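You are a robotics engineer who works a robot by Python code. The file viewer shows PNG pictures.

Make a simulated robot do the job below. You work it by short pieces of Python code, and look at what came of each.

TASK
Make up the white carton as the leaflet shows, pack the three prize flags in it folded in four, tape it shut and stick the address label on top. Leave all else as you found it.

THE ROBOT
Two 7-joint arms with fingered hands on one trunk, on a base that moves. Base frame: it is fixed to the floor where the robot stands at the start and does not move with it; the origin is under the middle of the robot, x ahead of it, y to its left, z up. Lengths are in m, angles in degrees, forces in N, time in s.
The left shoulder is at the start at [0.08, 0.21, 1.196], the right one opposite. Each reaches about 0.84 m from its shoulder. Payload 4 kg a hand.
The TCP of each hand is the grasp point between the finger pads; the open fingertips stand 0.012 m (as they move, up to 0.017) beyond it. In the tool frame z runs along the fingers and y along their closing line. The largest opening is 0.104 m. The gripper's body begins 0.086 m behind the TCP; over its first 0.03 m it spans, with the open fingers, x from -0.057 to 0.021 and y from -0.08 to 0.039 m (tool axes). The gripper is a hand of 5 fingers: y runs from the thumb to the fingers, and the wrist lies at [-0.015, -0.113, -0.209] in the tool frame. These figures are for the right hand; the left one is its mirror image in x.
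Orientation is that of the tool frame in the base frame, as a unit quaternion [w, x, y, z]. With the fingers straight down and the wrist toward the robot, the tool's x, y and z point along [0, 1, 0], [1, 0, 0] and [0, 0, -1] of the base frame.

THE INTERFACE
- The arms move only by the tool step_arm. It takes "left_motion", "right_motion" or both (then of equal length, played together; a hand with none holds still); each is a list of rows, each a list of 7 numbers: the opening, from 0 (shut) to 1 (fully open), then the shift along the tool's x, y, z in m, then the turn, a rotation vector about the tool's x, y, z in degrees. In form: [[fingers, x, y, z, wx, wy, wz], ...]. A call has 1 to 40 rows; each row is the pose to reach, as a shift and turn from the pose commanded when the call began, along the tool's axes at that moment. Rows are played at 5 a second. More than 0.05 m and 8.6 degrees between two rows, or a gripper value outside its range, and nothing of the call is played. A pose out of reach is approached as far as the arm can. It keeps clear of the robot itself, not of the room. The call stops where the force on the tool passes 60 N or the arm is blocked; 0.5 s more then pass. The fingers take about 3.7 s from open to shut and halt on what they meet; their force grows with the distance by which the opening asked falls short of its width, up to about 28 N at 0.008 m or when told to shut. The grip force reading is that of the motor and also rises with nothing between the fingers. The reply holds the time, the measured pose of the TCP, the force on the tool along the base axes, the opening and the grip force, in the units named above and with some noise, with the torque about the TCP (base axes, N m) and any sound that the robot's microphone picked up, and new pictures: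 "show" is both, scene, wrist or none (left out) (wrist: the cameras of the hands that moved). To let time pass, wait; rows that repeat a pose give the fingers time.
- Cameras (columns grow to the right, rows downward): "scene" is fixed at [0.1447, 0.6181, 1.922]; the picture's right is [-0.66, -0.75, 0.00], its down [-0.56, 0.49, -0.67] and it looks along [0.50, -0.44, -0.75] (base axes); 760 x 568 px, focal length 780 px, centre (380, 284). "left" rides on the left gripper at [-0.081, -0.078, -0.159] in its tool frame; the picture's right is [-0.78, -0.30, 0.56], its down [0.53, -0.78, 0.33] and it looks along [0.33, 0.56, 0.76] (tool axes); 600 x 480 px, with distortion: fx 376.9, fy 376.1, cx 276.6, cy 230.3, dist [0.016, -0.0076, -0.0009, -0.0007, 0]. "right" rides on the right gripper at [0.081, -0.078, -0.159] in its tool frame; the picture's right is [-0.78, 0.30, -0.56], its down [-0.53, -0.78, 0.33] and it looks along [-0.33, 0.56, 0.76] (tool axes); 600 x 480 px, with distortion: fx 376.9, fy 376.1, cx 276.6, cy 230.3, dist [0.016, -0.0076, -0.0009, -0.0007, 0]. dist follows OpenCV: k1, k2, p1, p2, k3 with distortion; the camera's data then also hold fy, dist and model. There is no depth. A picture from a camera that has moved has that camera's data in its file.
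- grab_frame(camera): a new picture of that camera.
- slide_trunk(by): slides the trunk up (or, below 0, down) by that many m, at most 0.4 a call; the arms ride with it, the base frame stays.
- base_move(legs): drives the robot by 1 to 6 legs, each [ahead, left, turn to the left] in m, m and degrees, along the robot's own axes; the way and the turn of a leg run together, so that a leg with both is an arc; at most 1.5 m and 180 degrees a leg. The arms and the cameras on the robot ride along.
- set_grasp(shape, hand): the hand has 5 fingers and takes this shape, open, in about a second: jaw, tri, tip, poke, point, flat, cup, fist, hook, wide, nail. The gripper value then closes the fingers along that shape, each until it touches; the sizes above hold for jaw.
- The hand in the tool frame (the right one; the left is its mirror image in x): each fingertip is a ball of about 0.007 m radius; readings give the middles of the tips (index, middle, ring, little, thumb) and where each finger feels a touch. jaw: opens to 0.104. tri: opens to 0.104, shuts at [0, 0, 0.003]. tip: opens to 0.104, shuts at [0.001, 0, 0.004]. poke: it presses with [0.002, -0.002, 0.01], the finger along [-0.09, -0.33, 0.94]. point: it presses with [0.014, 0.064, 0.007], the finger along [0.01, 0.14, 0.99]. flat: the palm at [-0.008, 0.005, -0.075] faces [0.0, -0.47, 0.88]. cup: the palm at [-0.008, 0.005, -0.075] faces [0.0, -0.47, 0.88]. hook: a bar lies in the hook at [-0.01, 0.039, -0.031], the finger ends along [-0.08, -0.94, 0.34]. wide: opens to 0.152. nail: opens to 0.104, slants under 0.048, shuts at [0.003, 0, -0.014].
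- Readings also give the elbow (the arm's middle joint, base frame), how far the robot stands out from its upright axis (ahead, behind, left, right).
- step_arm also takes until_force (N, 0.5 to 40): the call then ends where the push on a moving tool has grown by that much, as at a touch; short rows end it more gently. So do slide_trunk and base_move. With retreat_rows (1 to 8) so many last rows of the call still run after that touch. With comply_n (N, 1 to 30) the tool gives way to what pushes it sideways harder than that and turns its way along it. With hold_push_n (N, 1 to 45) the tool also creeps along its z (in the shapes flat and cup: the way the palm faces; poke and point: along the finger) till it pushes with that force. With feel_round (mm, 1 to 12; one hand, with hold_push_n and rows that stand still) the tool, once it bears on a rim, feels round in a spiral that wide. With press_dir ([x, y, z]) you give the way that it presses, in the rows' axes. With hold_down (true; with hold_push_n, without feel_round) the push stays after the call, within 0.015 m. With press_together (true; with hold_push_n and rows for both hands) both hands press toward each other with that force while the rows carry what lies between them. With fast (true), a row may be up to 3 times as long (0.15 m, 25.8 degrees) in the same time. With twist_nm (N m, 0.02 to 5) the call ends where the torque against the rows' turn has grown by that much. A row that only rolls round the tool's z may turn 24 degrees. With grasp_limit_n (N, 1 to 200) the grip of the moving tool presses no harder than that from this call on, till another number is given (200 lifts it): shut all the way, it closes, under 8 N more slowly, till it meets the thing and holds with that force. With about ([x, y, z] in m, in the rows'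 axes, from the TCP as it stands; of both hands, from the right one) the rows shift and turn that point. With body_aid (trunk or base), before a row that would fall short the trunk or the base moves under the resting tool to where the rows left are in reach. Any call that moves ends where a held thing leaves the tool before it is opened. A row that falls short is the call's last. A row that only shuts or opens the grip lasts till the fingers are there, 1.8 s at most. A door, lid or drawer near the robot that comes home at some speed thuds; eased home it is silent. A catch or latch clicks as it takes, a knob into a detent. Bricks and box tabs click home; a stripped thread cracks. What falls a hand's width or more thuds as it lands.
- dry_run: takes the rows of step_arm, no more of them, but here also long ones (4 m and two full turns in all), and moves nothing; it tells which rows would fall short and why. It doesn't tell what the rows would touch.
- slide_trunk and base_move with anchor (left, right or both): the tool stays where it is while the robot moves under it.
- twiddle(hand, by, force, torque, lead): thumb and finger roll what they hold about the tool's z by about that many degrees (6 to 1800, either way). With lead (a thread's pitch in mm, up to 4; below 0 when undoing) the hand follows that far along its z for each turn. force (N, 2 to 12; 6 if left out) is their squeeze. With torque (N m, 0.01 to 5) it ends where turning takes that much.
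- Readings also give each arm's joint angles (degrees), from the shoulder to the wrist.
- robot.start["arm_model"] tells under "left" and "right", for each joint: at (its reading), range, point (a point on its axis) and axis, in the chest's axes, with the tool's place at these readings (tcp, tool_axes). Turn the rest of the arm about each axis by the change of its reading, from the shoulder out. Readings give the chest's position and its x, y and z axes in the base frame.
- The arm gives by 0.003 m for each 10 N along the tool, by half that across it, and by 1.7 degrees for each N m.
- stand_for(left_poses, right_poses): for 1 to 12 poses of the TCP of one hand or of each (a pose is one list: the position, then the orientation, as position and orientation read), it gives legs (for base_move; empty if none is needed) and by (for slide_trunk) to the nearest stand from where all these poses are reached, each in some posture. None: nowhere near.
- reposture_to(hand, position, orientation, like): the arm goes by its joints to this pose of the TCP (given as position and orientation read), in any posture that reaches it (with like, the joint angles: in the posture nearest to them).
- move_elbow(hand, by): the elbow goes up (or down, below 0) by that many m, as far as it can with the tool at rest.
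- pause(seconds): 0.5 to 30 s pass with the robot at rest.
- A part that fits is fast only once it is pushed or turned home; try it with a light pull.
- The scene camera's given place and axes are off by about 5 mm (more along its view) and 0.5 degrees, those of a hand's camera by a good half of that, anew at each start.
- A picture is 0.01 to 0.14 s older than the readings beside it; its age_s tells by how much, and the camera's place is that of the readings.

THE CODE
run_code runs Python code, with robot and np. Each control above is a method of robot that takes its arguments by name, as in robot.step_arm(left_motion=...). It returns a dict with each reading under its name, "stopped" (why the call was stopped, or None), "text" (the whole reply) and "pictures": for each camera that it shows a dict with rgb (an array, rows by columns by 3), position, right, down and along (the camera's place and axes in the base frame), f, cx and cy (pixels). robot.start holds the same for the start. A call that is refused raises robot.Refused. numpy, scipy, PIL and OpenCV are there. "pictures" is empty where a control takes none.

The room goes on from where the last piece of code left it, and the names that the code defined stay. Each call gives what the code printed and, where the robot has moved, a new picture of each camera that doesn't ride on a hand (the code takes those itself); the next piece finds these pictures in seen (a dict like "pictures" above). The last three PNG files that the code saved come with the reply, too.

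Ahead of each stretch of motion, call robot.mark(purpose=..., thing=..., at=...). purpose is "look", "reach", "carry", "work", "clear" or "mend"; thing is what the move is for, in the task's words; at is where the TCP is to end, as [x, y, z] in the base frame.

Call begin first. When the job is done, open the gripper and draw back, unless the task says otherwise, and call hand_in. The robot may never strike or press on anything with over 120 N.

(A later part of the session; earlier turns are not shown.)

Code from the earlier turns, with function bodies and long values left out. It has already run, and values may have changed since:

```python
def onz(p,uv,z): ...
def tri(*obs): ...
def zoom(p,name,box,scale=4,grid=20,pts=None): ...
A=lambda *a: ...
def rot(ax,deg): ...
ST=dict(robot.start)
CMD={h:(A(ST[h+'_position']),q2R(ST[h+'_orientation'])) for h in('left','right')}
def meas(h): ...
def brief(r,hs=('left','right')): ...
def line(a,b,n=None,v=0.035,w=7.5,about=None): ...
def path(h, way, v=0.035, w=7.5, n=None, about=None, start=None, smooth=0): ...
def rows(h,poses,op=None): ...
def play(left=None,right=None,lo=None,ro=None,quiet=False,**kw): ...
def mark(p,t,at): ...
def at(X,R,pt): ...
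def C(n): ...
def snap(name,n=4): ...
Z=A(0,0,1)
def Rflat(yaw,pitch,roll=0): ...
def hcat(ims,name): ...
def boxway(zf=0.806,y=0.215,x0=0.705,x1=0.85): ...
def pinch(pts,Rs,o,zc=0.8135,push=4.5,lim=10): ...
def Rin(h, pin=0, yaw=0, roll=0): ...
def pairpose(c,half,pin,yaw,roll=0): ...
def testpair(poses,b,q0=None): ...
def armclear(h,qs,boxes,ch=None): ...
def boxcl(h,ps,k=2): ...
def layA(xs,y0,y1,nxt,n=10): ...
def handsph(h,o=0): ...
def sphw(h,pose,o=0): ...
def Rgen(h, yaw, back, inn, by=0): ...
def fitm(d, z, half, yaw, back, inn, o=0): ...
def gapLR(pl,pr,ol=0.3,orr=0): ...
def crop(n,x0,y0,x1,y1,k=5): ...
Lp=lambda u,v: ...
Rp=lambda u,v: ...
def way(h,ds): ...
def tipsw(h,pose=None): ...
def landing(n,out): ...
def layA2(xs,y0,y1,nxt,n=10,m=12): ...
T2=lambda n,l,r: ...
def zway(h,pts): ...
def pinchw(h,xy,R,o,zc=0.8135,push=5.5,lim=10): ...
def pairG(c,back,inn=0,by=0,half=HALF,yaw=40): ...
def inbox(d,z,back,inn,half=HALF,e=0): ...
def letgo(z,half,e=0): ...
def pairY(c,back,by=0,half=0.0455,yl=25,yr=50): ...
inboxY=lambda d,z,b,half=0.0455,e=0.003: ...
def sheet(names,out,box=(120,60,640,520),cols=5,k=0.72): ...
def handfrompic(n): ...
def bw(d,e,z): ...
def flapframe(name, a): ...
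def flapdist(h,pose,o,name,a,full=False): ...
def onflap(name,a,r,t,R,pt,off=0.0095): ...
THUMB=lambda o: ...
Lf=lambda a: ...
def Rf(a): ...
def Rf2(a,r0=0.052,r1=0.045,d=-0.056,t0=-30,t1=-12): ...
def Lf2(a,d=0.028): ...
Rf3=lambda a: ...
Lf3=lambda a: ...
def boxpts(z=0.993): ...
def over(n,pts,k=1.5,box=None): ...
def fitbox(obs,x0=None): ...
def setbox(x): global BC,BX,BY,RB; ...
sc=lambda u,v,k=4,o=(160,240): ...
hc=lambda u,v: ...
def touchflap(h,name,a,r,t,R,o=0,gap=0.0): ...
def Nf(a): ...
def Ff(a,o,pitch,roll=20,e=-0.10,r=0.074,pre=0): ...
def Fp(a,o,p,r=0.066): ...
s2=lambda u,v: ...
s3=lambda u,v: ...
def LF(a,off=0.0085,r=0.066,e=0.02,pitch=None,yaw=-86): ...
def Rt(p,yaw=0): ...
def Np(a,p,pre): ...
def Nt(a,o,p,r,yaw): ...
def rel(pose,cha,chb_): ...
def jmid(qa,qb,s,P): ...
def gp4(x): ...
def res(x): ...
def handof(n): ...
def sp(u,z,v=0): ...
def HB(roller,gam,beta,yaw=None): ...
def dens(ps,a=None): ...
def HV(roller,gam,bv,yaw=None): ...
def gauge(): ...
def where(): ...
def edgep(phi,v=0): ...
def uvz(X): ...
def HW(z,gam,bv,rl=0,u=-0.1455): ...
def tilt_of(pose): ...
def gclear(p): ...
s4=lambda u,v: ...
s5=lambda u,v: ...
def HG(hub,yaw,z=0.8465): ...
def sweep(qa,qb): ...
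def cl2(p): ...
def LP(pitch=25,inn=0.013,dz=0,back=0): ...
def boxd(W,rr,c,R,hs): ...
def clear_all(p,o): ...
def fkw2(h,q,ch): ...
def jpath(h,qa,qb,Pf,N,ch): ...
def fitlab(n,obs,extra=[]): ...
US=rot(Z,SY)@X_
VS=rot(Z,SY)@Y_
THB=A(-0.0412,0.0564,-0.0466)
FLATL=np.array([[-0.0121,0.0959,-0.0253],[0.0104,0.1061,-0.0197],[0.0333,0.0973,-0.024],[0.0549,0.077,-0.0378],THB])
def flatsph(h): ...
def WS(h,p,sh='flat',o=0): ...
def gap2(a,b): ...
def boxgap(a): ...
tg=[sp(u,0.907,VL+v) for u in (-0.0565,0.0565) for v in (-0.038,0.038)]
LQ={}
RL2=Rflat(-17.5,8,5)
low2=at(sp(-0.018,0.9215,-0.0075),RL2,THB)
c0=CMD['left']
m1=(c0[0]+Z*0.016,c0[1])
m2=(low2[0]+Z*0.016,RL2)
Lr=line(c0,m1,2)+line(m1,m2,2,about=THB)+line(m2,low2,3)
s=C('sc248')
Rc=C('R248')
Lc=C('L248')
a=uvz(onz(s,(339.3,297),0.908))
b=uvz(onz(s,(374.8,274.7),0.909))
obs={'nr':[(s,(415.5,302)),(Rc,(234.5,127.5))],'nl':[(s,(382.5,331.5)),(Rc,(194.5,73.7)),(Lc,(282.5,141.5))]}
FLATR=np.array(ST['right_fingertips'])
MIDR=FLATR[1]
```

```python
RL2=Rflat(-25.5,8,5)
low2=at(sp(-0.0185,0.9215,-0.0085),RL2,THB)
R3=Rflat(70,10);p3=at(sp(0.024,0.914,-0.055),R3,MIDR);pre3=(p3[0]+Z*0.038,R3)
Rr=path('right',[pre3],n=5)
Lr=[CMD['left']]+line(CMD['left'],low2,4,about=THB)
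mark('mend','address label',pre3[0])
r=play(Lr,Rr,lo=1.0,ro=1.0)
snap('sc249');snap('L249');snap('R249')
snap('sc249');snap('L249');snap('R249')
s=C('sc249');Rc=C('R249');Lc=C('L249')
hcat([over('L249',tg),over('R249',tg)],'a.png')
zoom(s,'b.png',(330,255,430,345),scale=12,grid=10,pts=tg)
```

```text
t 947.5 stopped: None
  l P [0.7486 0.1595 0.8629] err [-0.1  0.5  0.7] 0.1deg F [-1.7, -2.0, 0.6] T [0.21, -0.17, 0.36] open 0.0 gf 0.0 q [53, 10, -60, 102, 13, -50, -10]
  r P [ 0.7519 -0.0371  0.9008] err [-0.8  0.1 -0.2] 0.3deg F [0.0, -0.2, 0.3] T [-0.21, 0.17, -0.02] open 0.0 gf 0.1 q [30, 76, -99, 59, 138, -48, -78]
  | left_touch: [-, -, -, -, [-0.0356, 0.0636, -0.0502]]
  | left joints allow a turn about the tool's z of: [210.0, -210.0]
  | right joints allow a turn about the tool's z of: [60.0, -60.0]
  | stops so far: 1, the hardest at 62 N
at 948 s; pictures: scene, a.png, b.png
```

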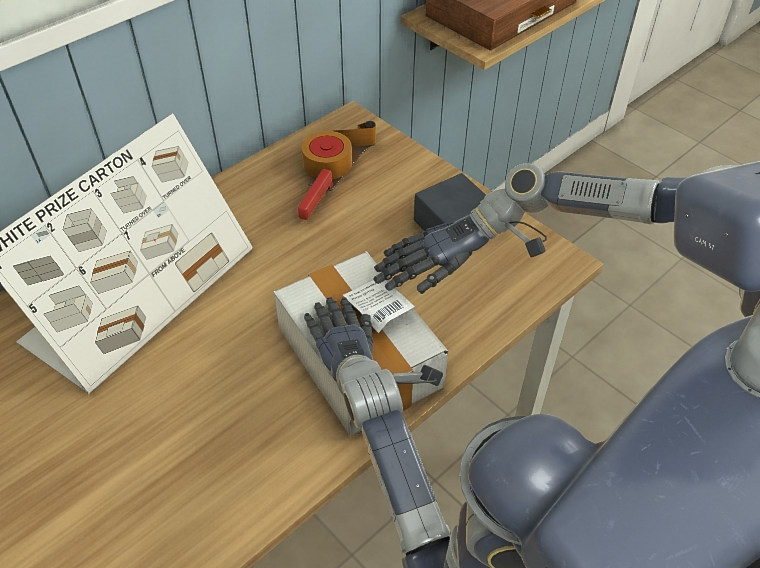

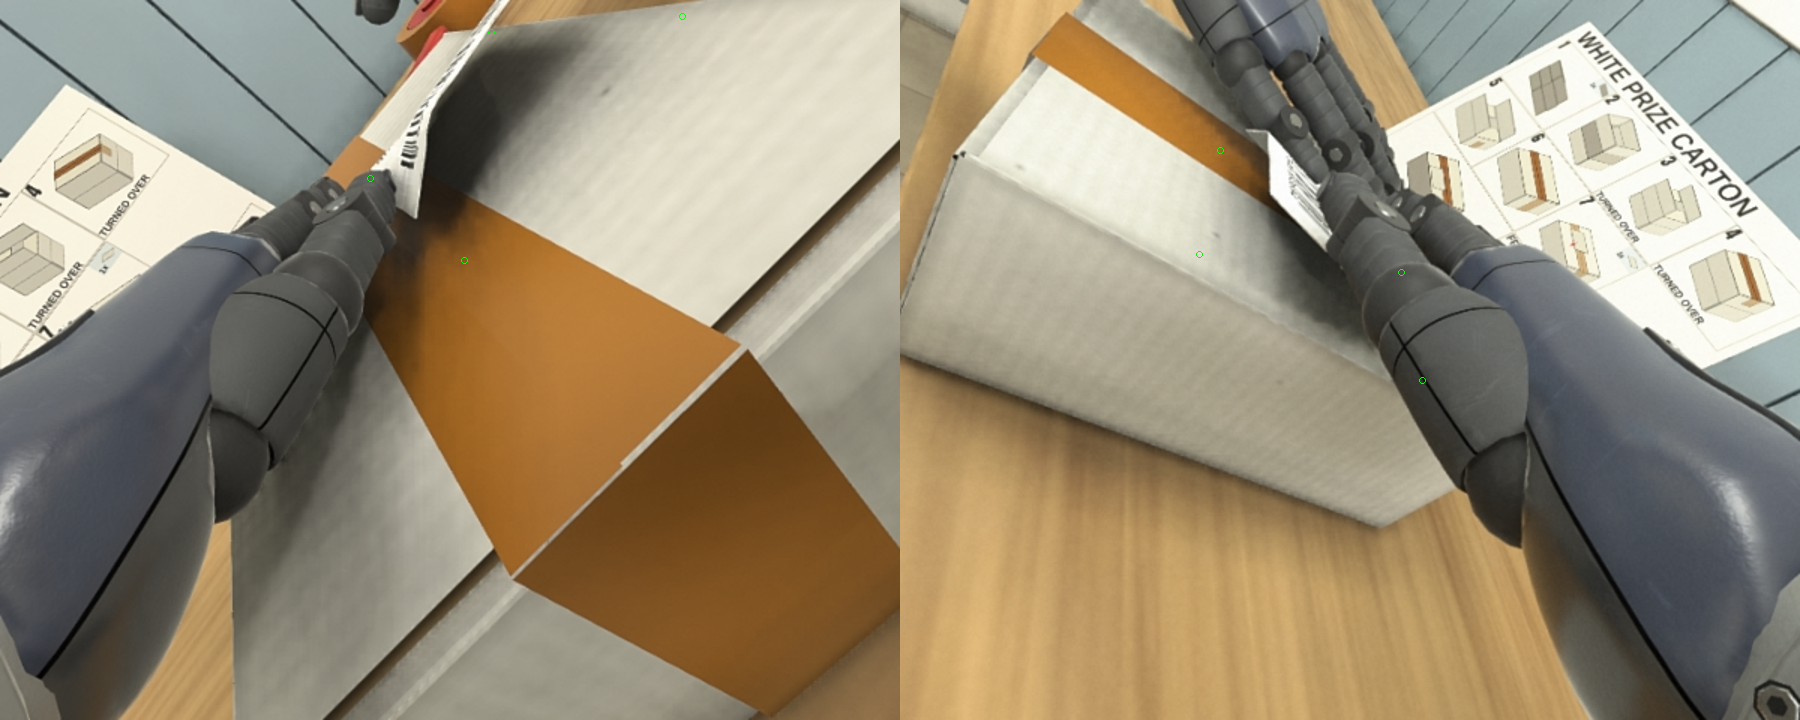

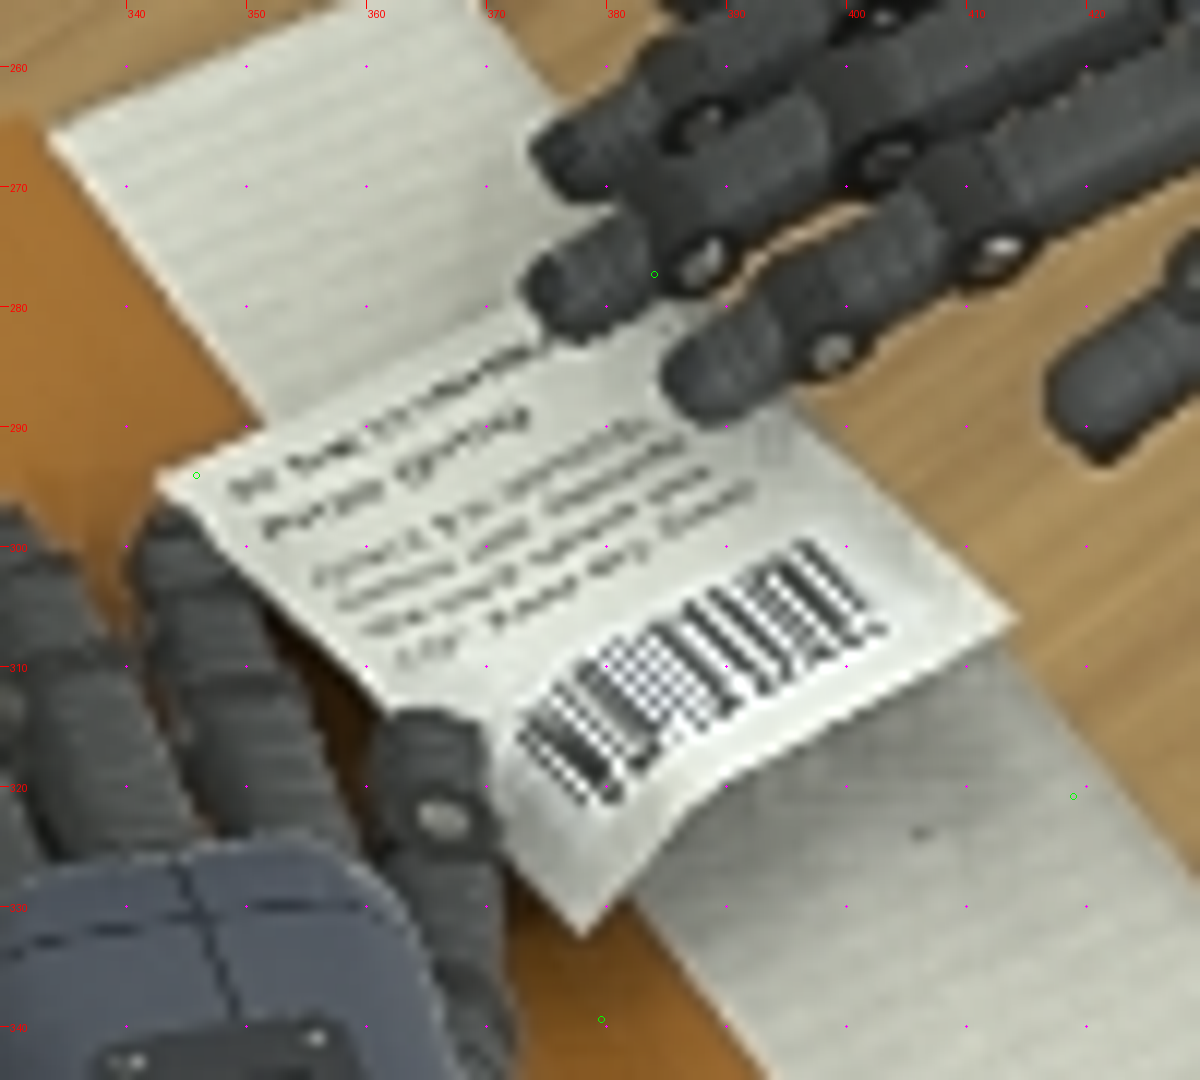

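```python
print(uvz(onz(s,(342.3,294.3),0.908)),uvz(onz(s,(372,280.5),0.908)),ST['left_fingertips'][4])
low2=at(sp(-0.0195,0.919,-0.012),RL2,THB)
prs=(p3[0]-Z*0.016,R3)
Rr=[pre3]+line(pre3,p3,4)+line(p3,prs,4)+[prs]*2
Lr=line(CMD['left'],low2,2);Lr+=[low2]*(len(Rr)-2)
mark('work','address label',prs[0])
r=play(Lr,Rr,lo=1.0,ro=1.0)
snap('sc250');snap('L250');snap('R250')
s=C('sc250');Rc=C('R250');Lc=C('L250')
hcat([over('L250',tg),over('R250',tg)],'a.png')
zoom(s,'b.png',(330,255,430,345),scale=12,grid=10,pts=tg)
```

```text
[ 0.0586 -0.0031  0.908 ] [ 0.06   -0.0628  0.908 ] [-0.0373, 0.058, -0.0472]
t 950.5 stopped: None
  l P [0.7466 0.1566 0.86  ] err [-0.5  0.9  0.3] 0.2deg F [-0.4, -2.0, 0.0] T [0.21, -0.04, 0.16] open 0.0 gf 0.2 q [53, 10, -61, 101, 12, -49, -9]
  r P [ 0.7539 -0.0363  0.8529] err [1.2 0.9 5.9] 1.8deg F [-0.8, -2.6, 10.5] T [0.8, -0.43, 0.09] open 0.0 gf 0.1 q [28, 68, -97, 52, 139, -48, -86]
  | left_mean force: [-0.51, -2.09, -0.02]
  | right_mean force: [-0.23, -1.79, 10.3]
  | right_touch: [[0.0117, 0.0955, -0.0211], [-0.0098, 0.1079, -0.0176], [-0.0328, 0.0967, -0.0194], -, -]
  | left joints allow a turn about the tool's z of: [210.0, -210.0]
  | right joints allow a turn about the tool's z of: [60.0, -40.0]
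  | stops so far: 1, the hardest at 62 N
at 951 s; pictures: scene, a.png, b.png
```

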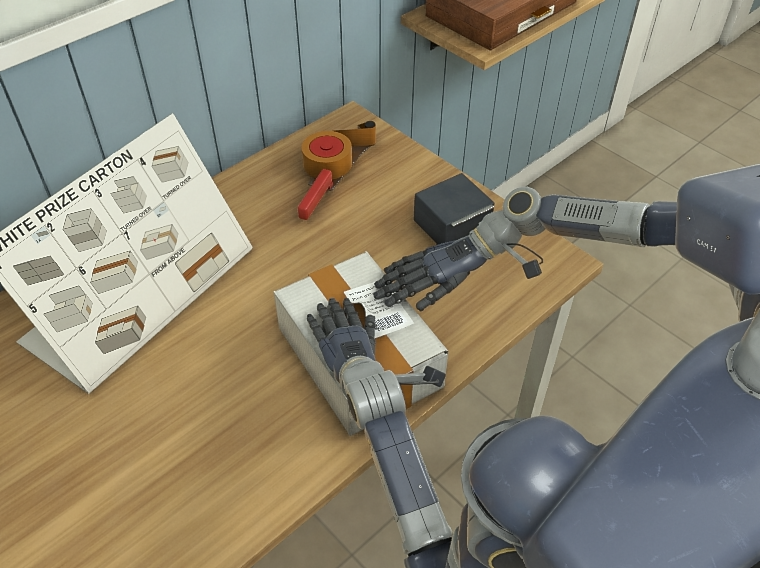

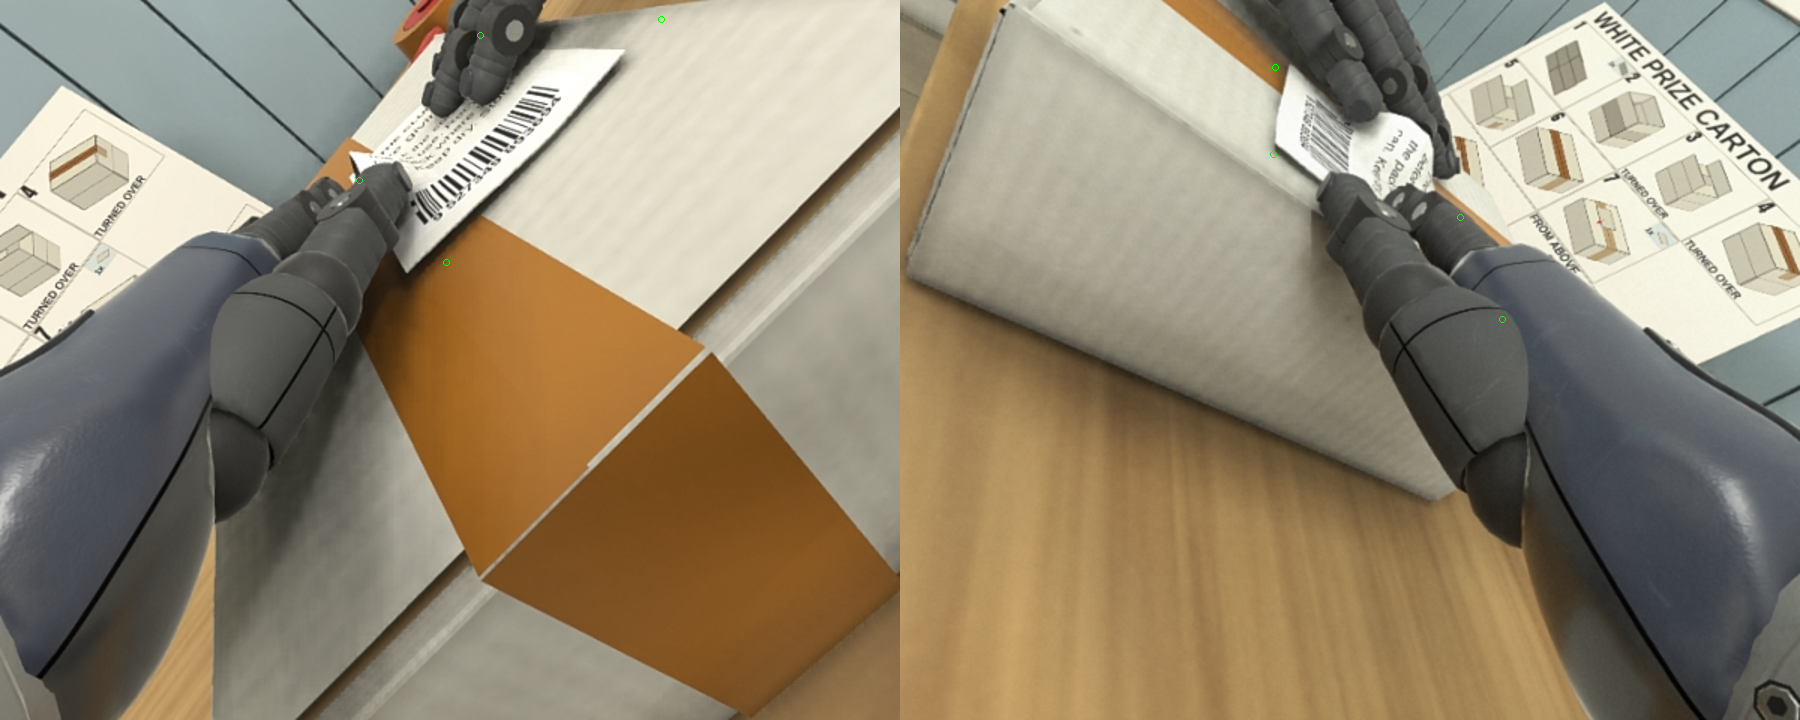

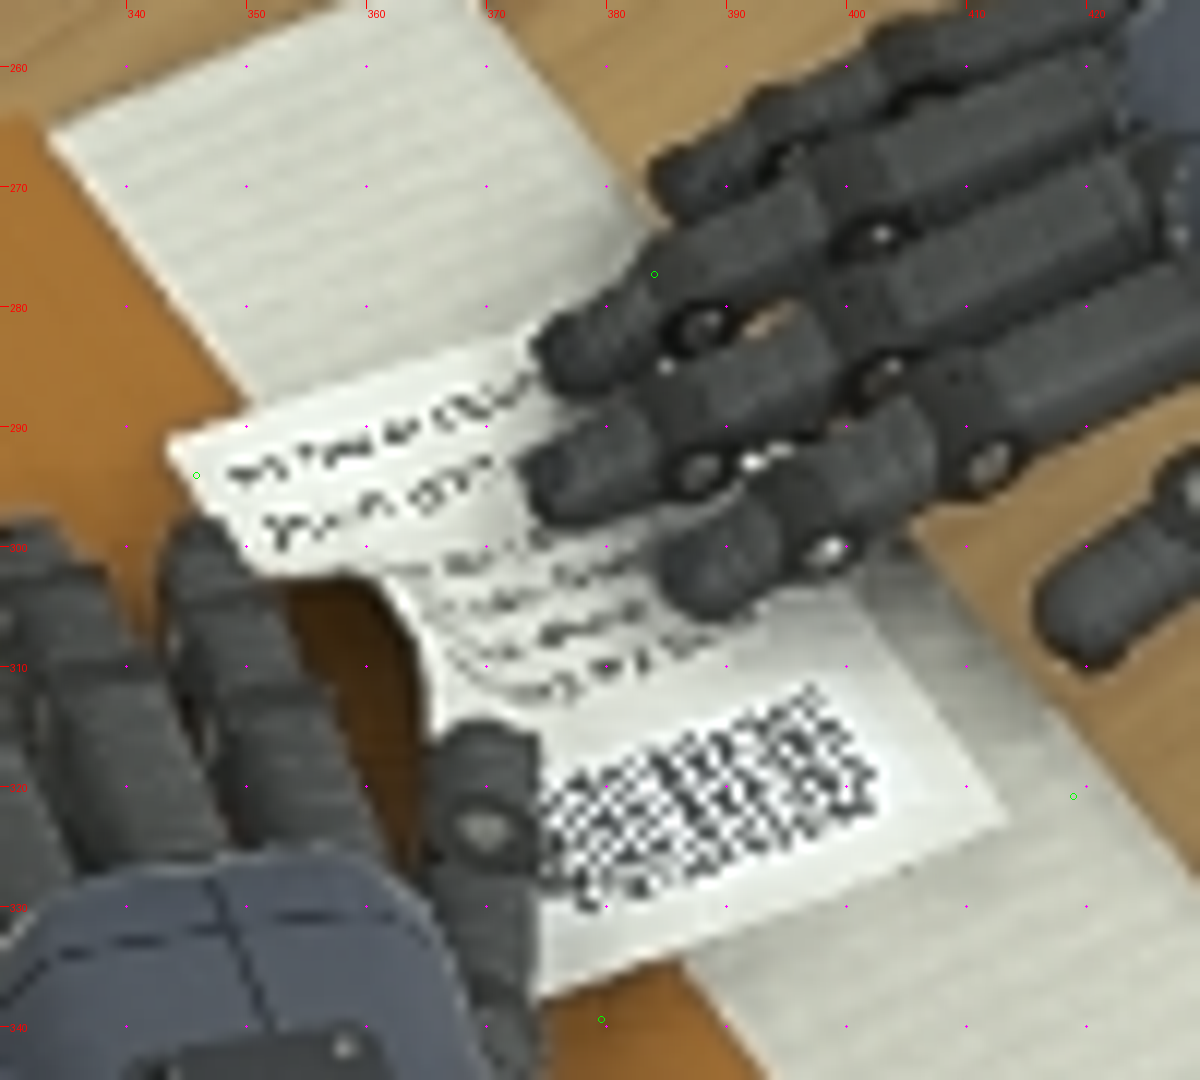

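```python
print('nr',uvz(onz(s,(413.5,323),0.909)),tri((s,(413.5,323)),(Lc,(417,33)))[1],uvz(tri((s,(413.5,323)),(Lc,(417,33)))[0]))
print('nl',uvz(onz(Lc,(271,181.5),0.909)))
X,e=tri((s,(343,291)),(Lc,(233,101)));print('fl',uvz(X),e,uvz(onz(s,(343,291),0.908)))
zoom(Rc,'b.png',(230,20,410,200),scale=7,grid=10)
zoom(Lc,'c.png',(200,0,430,200),scale=6,grid=10)
Pl,Rl=meas('left');print([uvz(Pl+Rl@A(t)).round(4).tolist() for t in ST['left_fingertips']])
Pr,Rr_=meas('right');print([uvz(Pr+Rr_@A(t)).round(4).tolist() for t in ST['right_fingertips']])
```

```text
nr [-0.057  -0.0739  0.909 ] [0.0002, 0.0002] [-0.0569 -0.0742  0.9088]
nl [-0.0473  0.0003  0.909 ]
fl [ 0.0618 -0.0107  0.9141] [0.005, 0.005] [ 0.0645 -0.0078  0.908 ]
[[0.0319, 0.0036, 0.9176], [0.0477, 0.0232, 0.9153], [0.0456, 0.0479, 0.9182], [0.0274, 0.0749, 0.9263], [-0.0187, -0.0103, 0.919]]
[[0.0005, -0.0611, 0.9106], [0.0261, -0.054, 0.9105], [0.0459, -0.0669, 0.9104], [0.063, -0.0959, 0.9134], [-0.034, -0.1021, 0.9153]]
at 951 s; pictures: b.png, c.png
```

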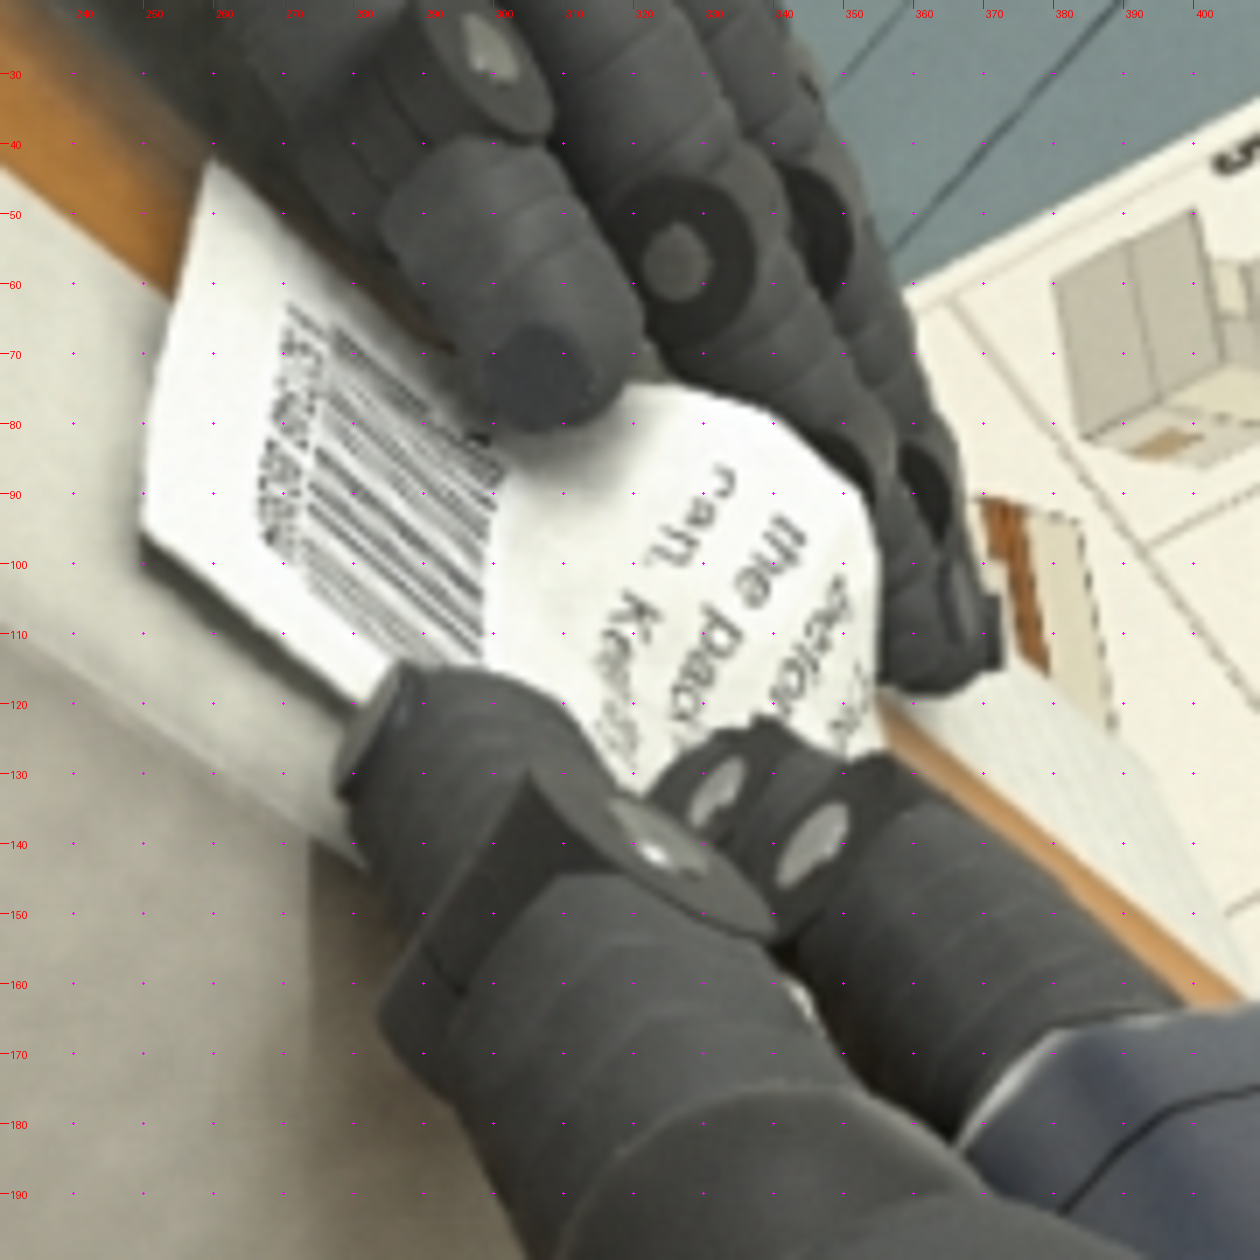

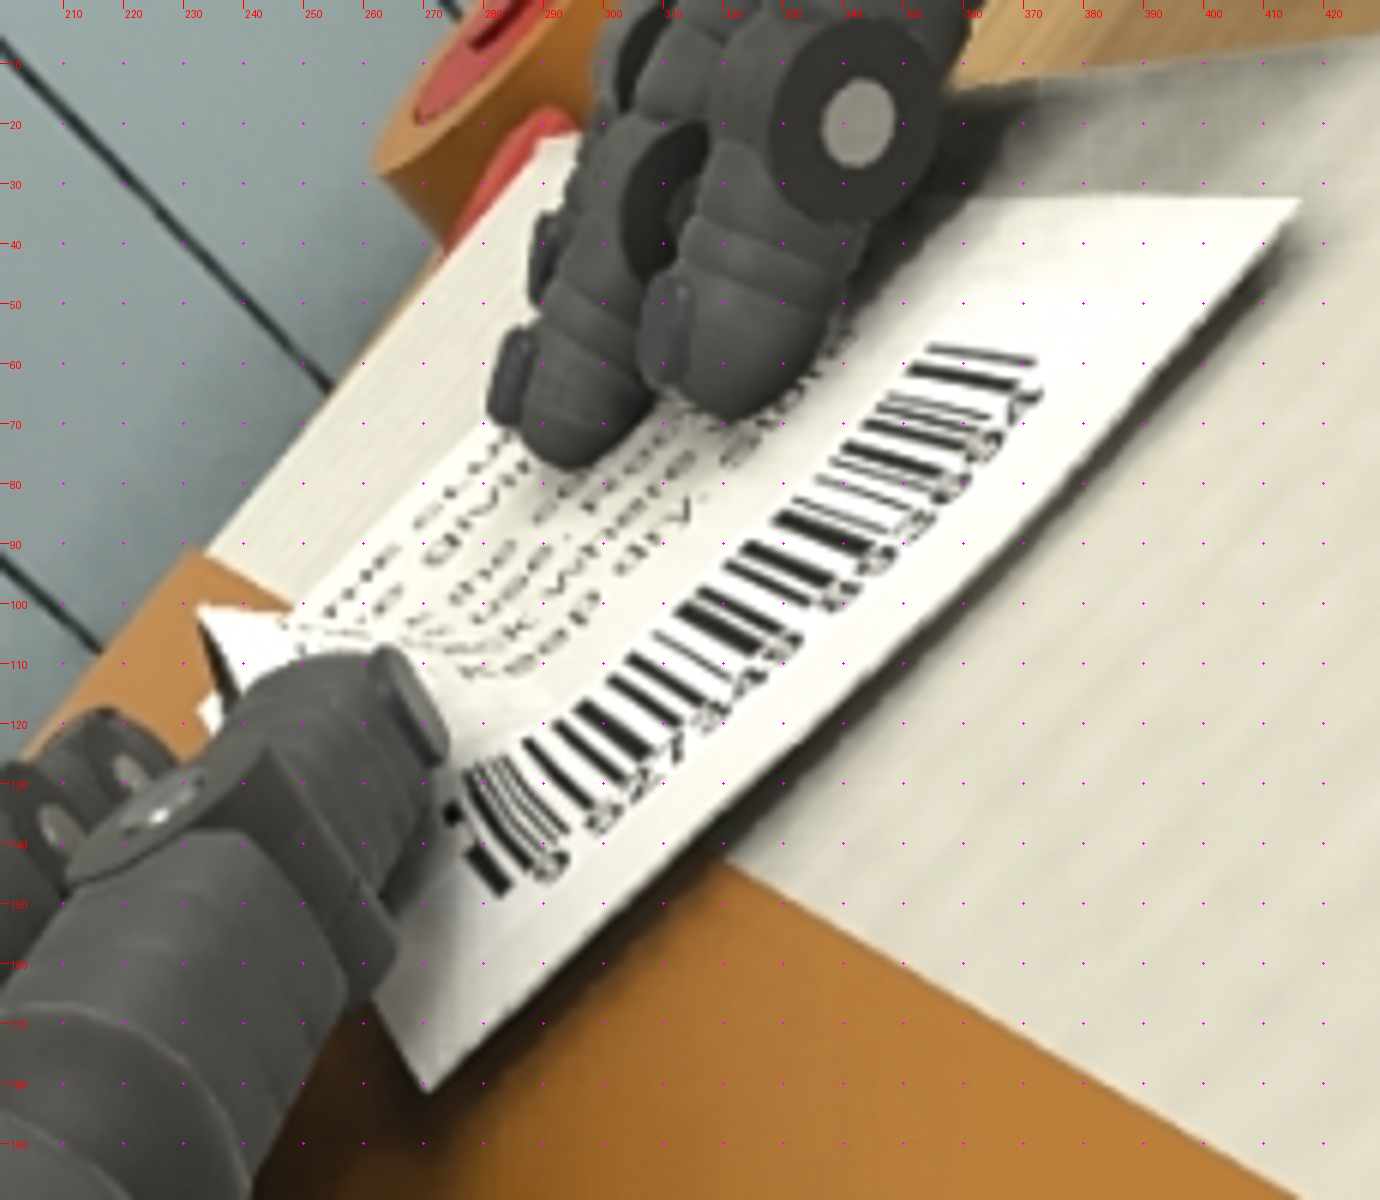

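```python
c0=CMD['left']
l1=(c0[0]+VS*0.012-US*0.006+Z*0.004,c0[1]);l2=(c0[0]+VS*0.04-US*0.01+Z*0.014,c0[1])
mark('clear','address label',l2[0])
r=play(left=line(c0,l1,2)+line(l1,l2,3),lo=1.0);brief(r,['right'])
snap('sc251');snap('sc251');snap('L251');snap('R251')
s=C('sc251');Rc=C('R251');Lc=C('L251')
hcat([over('L251',tg),over('R251',tg)],'a.png')
zoom(s,'b.png',(330,255,430,345),scale=12,grid=10,pts=tg)
```

```text
t 952.2 stopped: None
  l P [0.7441 0.1975 0.8739] err [-0.4  0.6  0.2] 0.1deg F [-0.8, -2.1, 1.1] T [0.15, 0.0, 0.19] open 0.0 gf 0.0 q [59, 9, -58, 105, 20, -53, -19]
  | right_touch: [[0.0122, 0.0936, -0.0196], [-0.0107, 0.1047, -0.0166], [-0.0329, 0.0952, -0.0189], -, -]
  | left joints allow a turn about the tool's z of: [210.0, -120.0]
  | stops so far: 1, the hardest at 62 N
t 952.2 stopped: None
  r P [ 0.7543 -0.0348  0.8542] err [1.6 2.4 7.2] 2.1deg F [-0.9, -1.3, 12.4] T [0.91, -0.52, -0.04] open 0.096 gf 0.0 q [28, 68, -97, 52, 139, -48, -86]
  | right_touch: [[0.0122, 0.0936, -0.0196], [-0.0107, 0.1047, -0.0166], [-0.0329, 0.0952, -0.0189], -, -]
  | left joints allow a turn about the tool's z of: [210.0, -120.0]
  | stops so far: 1, the hardest at 62 N
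at 952 s; pictures: scene, a.png, b.png
```

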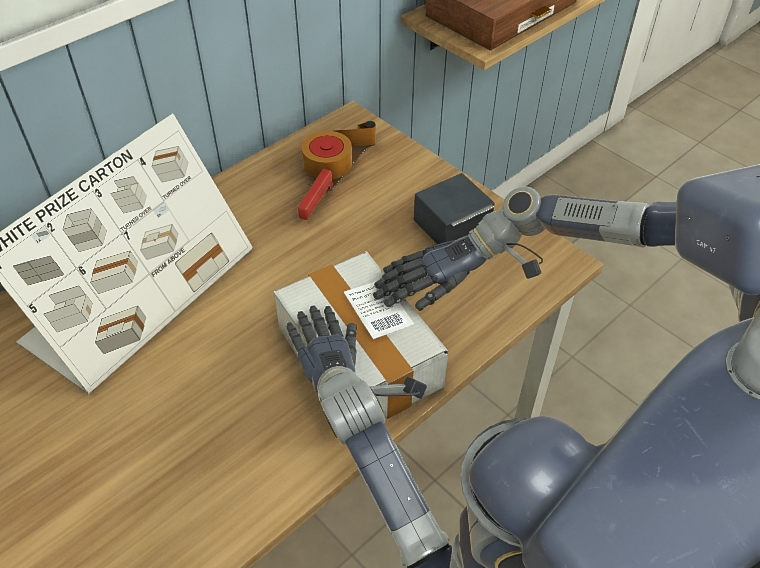

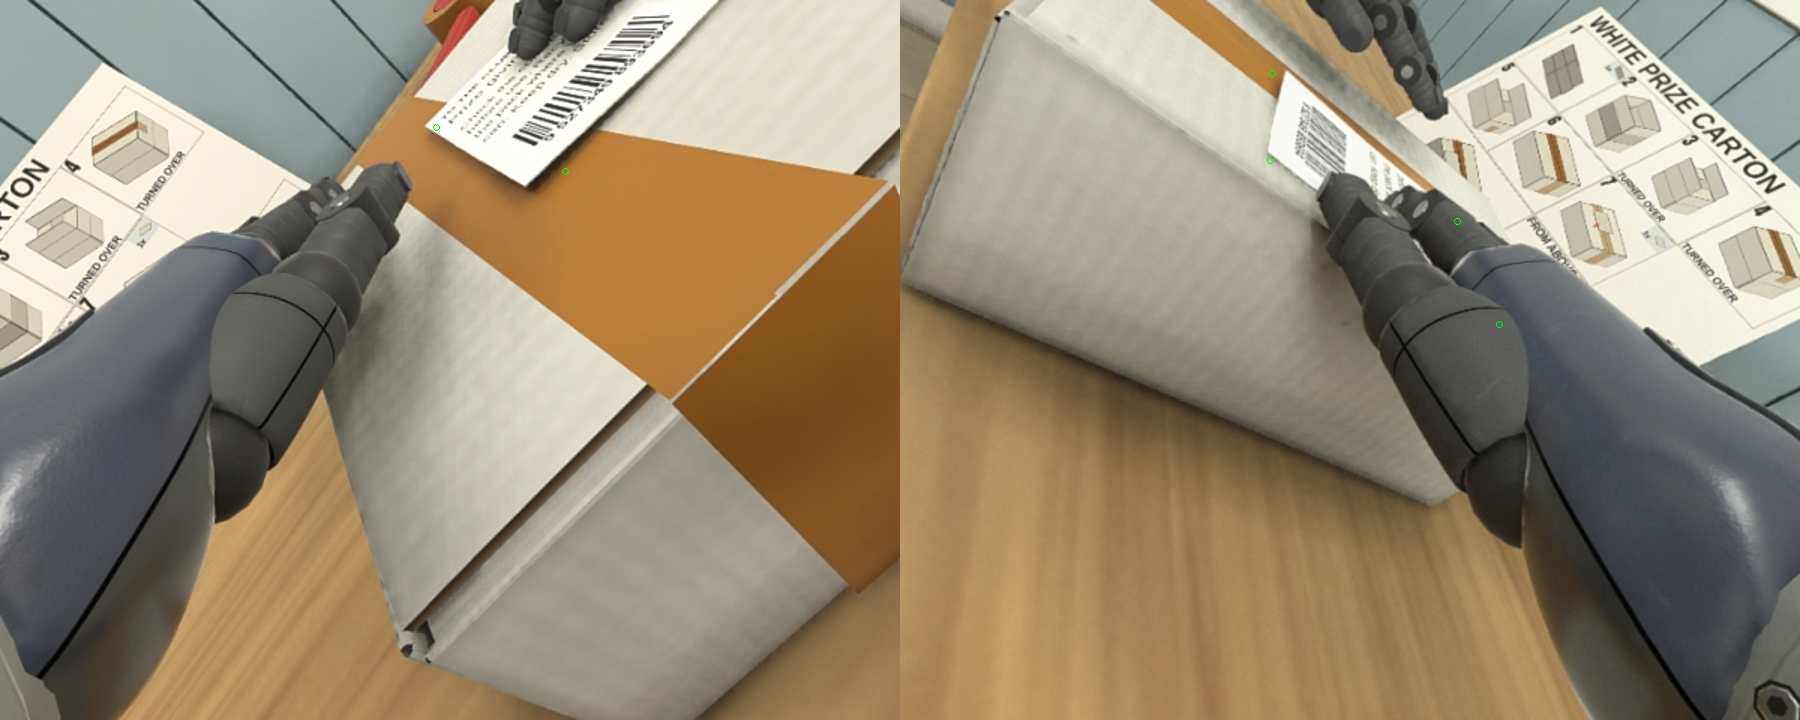

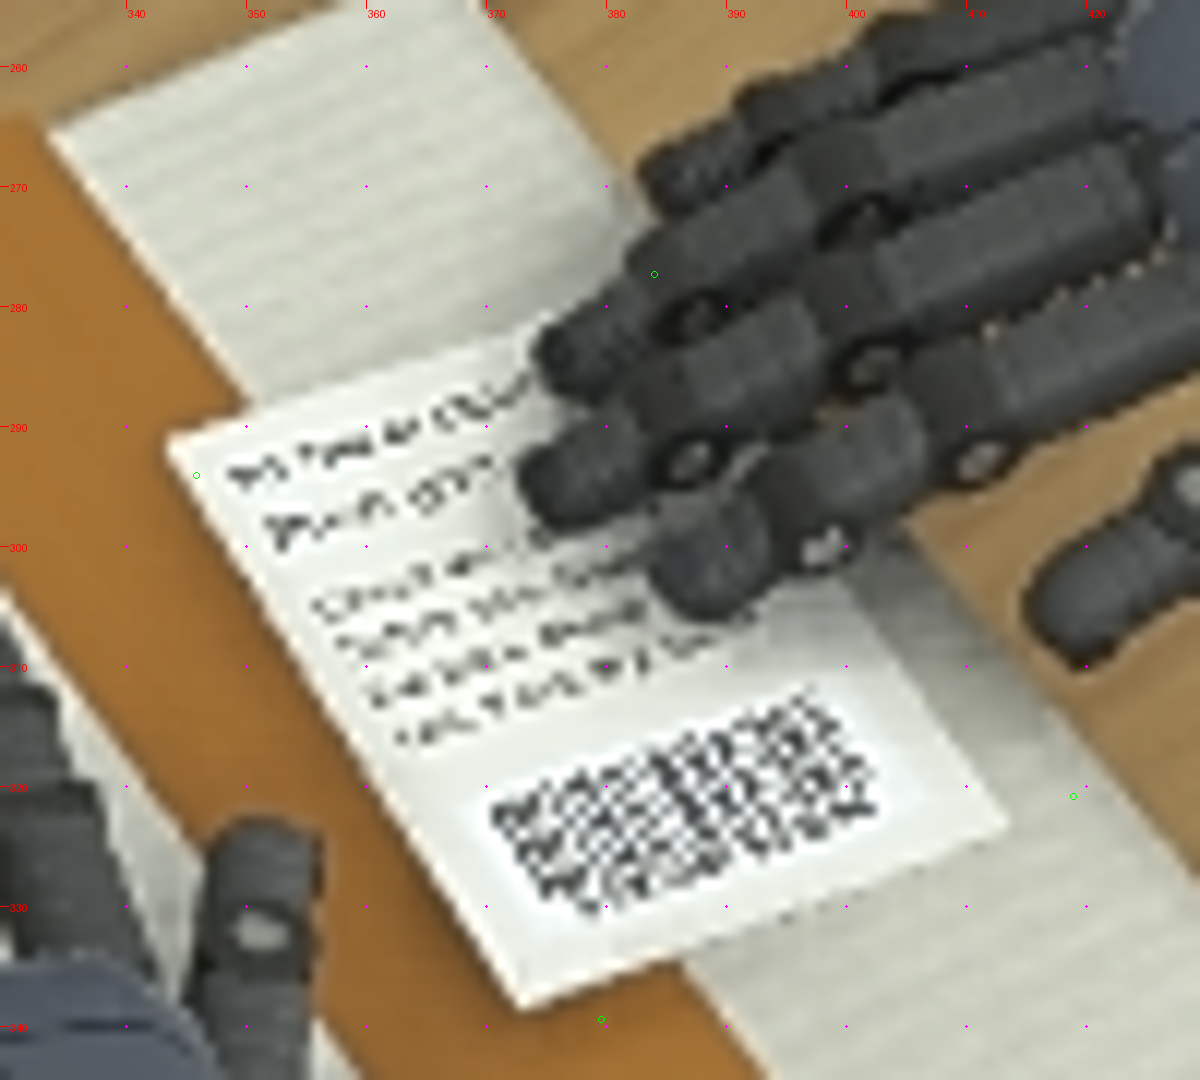

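```python
LBC0=[onz(s,uv,0.909) for uv in ((343,291),(373,339),(413.5,323))];print([uvz(x) for x in LBC0])
RL3=Rflat(-25.5,9,2)
holdL=at(sp(0.04,0.901,0.055),RL3,FLATL[1])
print([uvz(holdL[0]+RL3@t).round(3).tolist() for t in FLATL])
c=CMD['right'];piv=sp(0.046,0.91,-0.067);Rz=rot(Z,6.0)
tw=(piv+Rz@(c[0]-piv)-US*0.002-VS*0.0015+Z*0.004,Rz@c[1])
Lr=line(CMD['left'],holdL,4)+[holdL]*5
Rr=[c]*3+[(c[0]+Z*0.004,c[1])]+line((c[0]+Z*0.004,c[1]),tw,4)+[tw]
mark('work','address label',tw[0])
r=play(Lr,Rr,lo=1.0,ro=1.0)
snap('sc252');snap('sc252');snap('L252');snap('R252')
s=C('sc252');Rc=C('R252');Lc=C('L252')
hcat([over('L252',tg),over('R252',tg)],'a.png')
zoom(s,'b.png',(330,255,430,345),scale=12,grid=10,pts=tg)
```

```text
[array([ 0.0638, -0.0074,  0.909 ]), array([-0.0515,  0.0006,  0.909 ]), array([-0.057 , -0.0739,  0.909 ])]
[[0.023, 0.036, 0.902], [0.04, 0.055, 0.901], [0.037, 0.08, 0.903], [0.019, 0.106, 0.91], [-0.028, 0.02, 0.908]]
t 954.5 stopped: None
  l P [0.7438 0.1875 0.8527] err [1.5 1.7 5.2] 1.6deg F [0.7, -0.8, 8.3] T [-0.11, -0.35, 0.27] open 0.096 gf 0.2 q [59, 6, -58, 102, 21, -49, -21]
  r P [ 0.7592 -0.0409  0.8562] err [1.2 3.5 5.2] 1.6deg F [1.1, 1.2, 11.6] T [0.2, -0.1, -0.39] open 0.096 gf 0.1 q [24, 69, -95, 43, 140, -57, -91]
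  | left_touch: [[-0.0121, 0.0949, -0.0205], [0.0111, 0.1051, -0.0159], [0.032, 0.0953, -0.0189], -, -]
  | right_touch: [[0.0118, 0.0939, -0.019], [-0.0109, 0.1037, -0.0153], [-0.0312, 0.0949, -0.018], -, -]
  | left joints allow a turn about the tool's z of: [210.0, -130.0]
  | right joints allow a turn about the tool's z of: [60.0, -30.0]
  | stops so far: 1, the hardest at 62 N
at 954 s; pictures: scene, a.png, b.png
```

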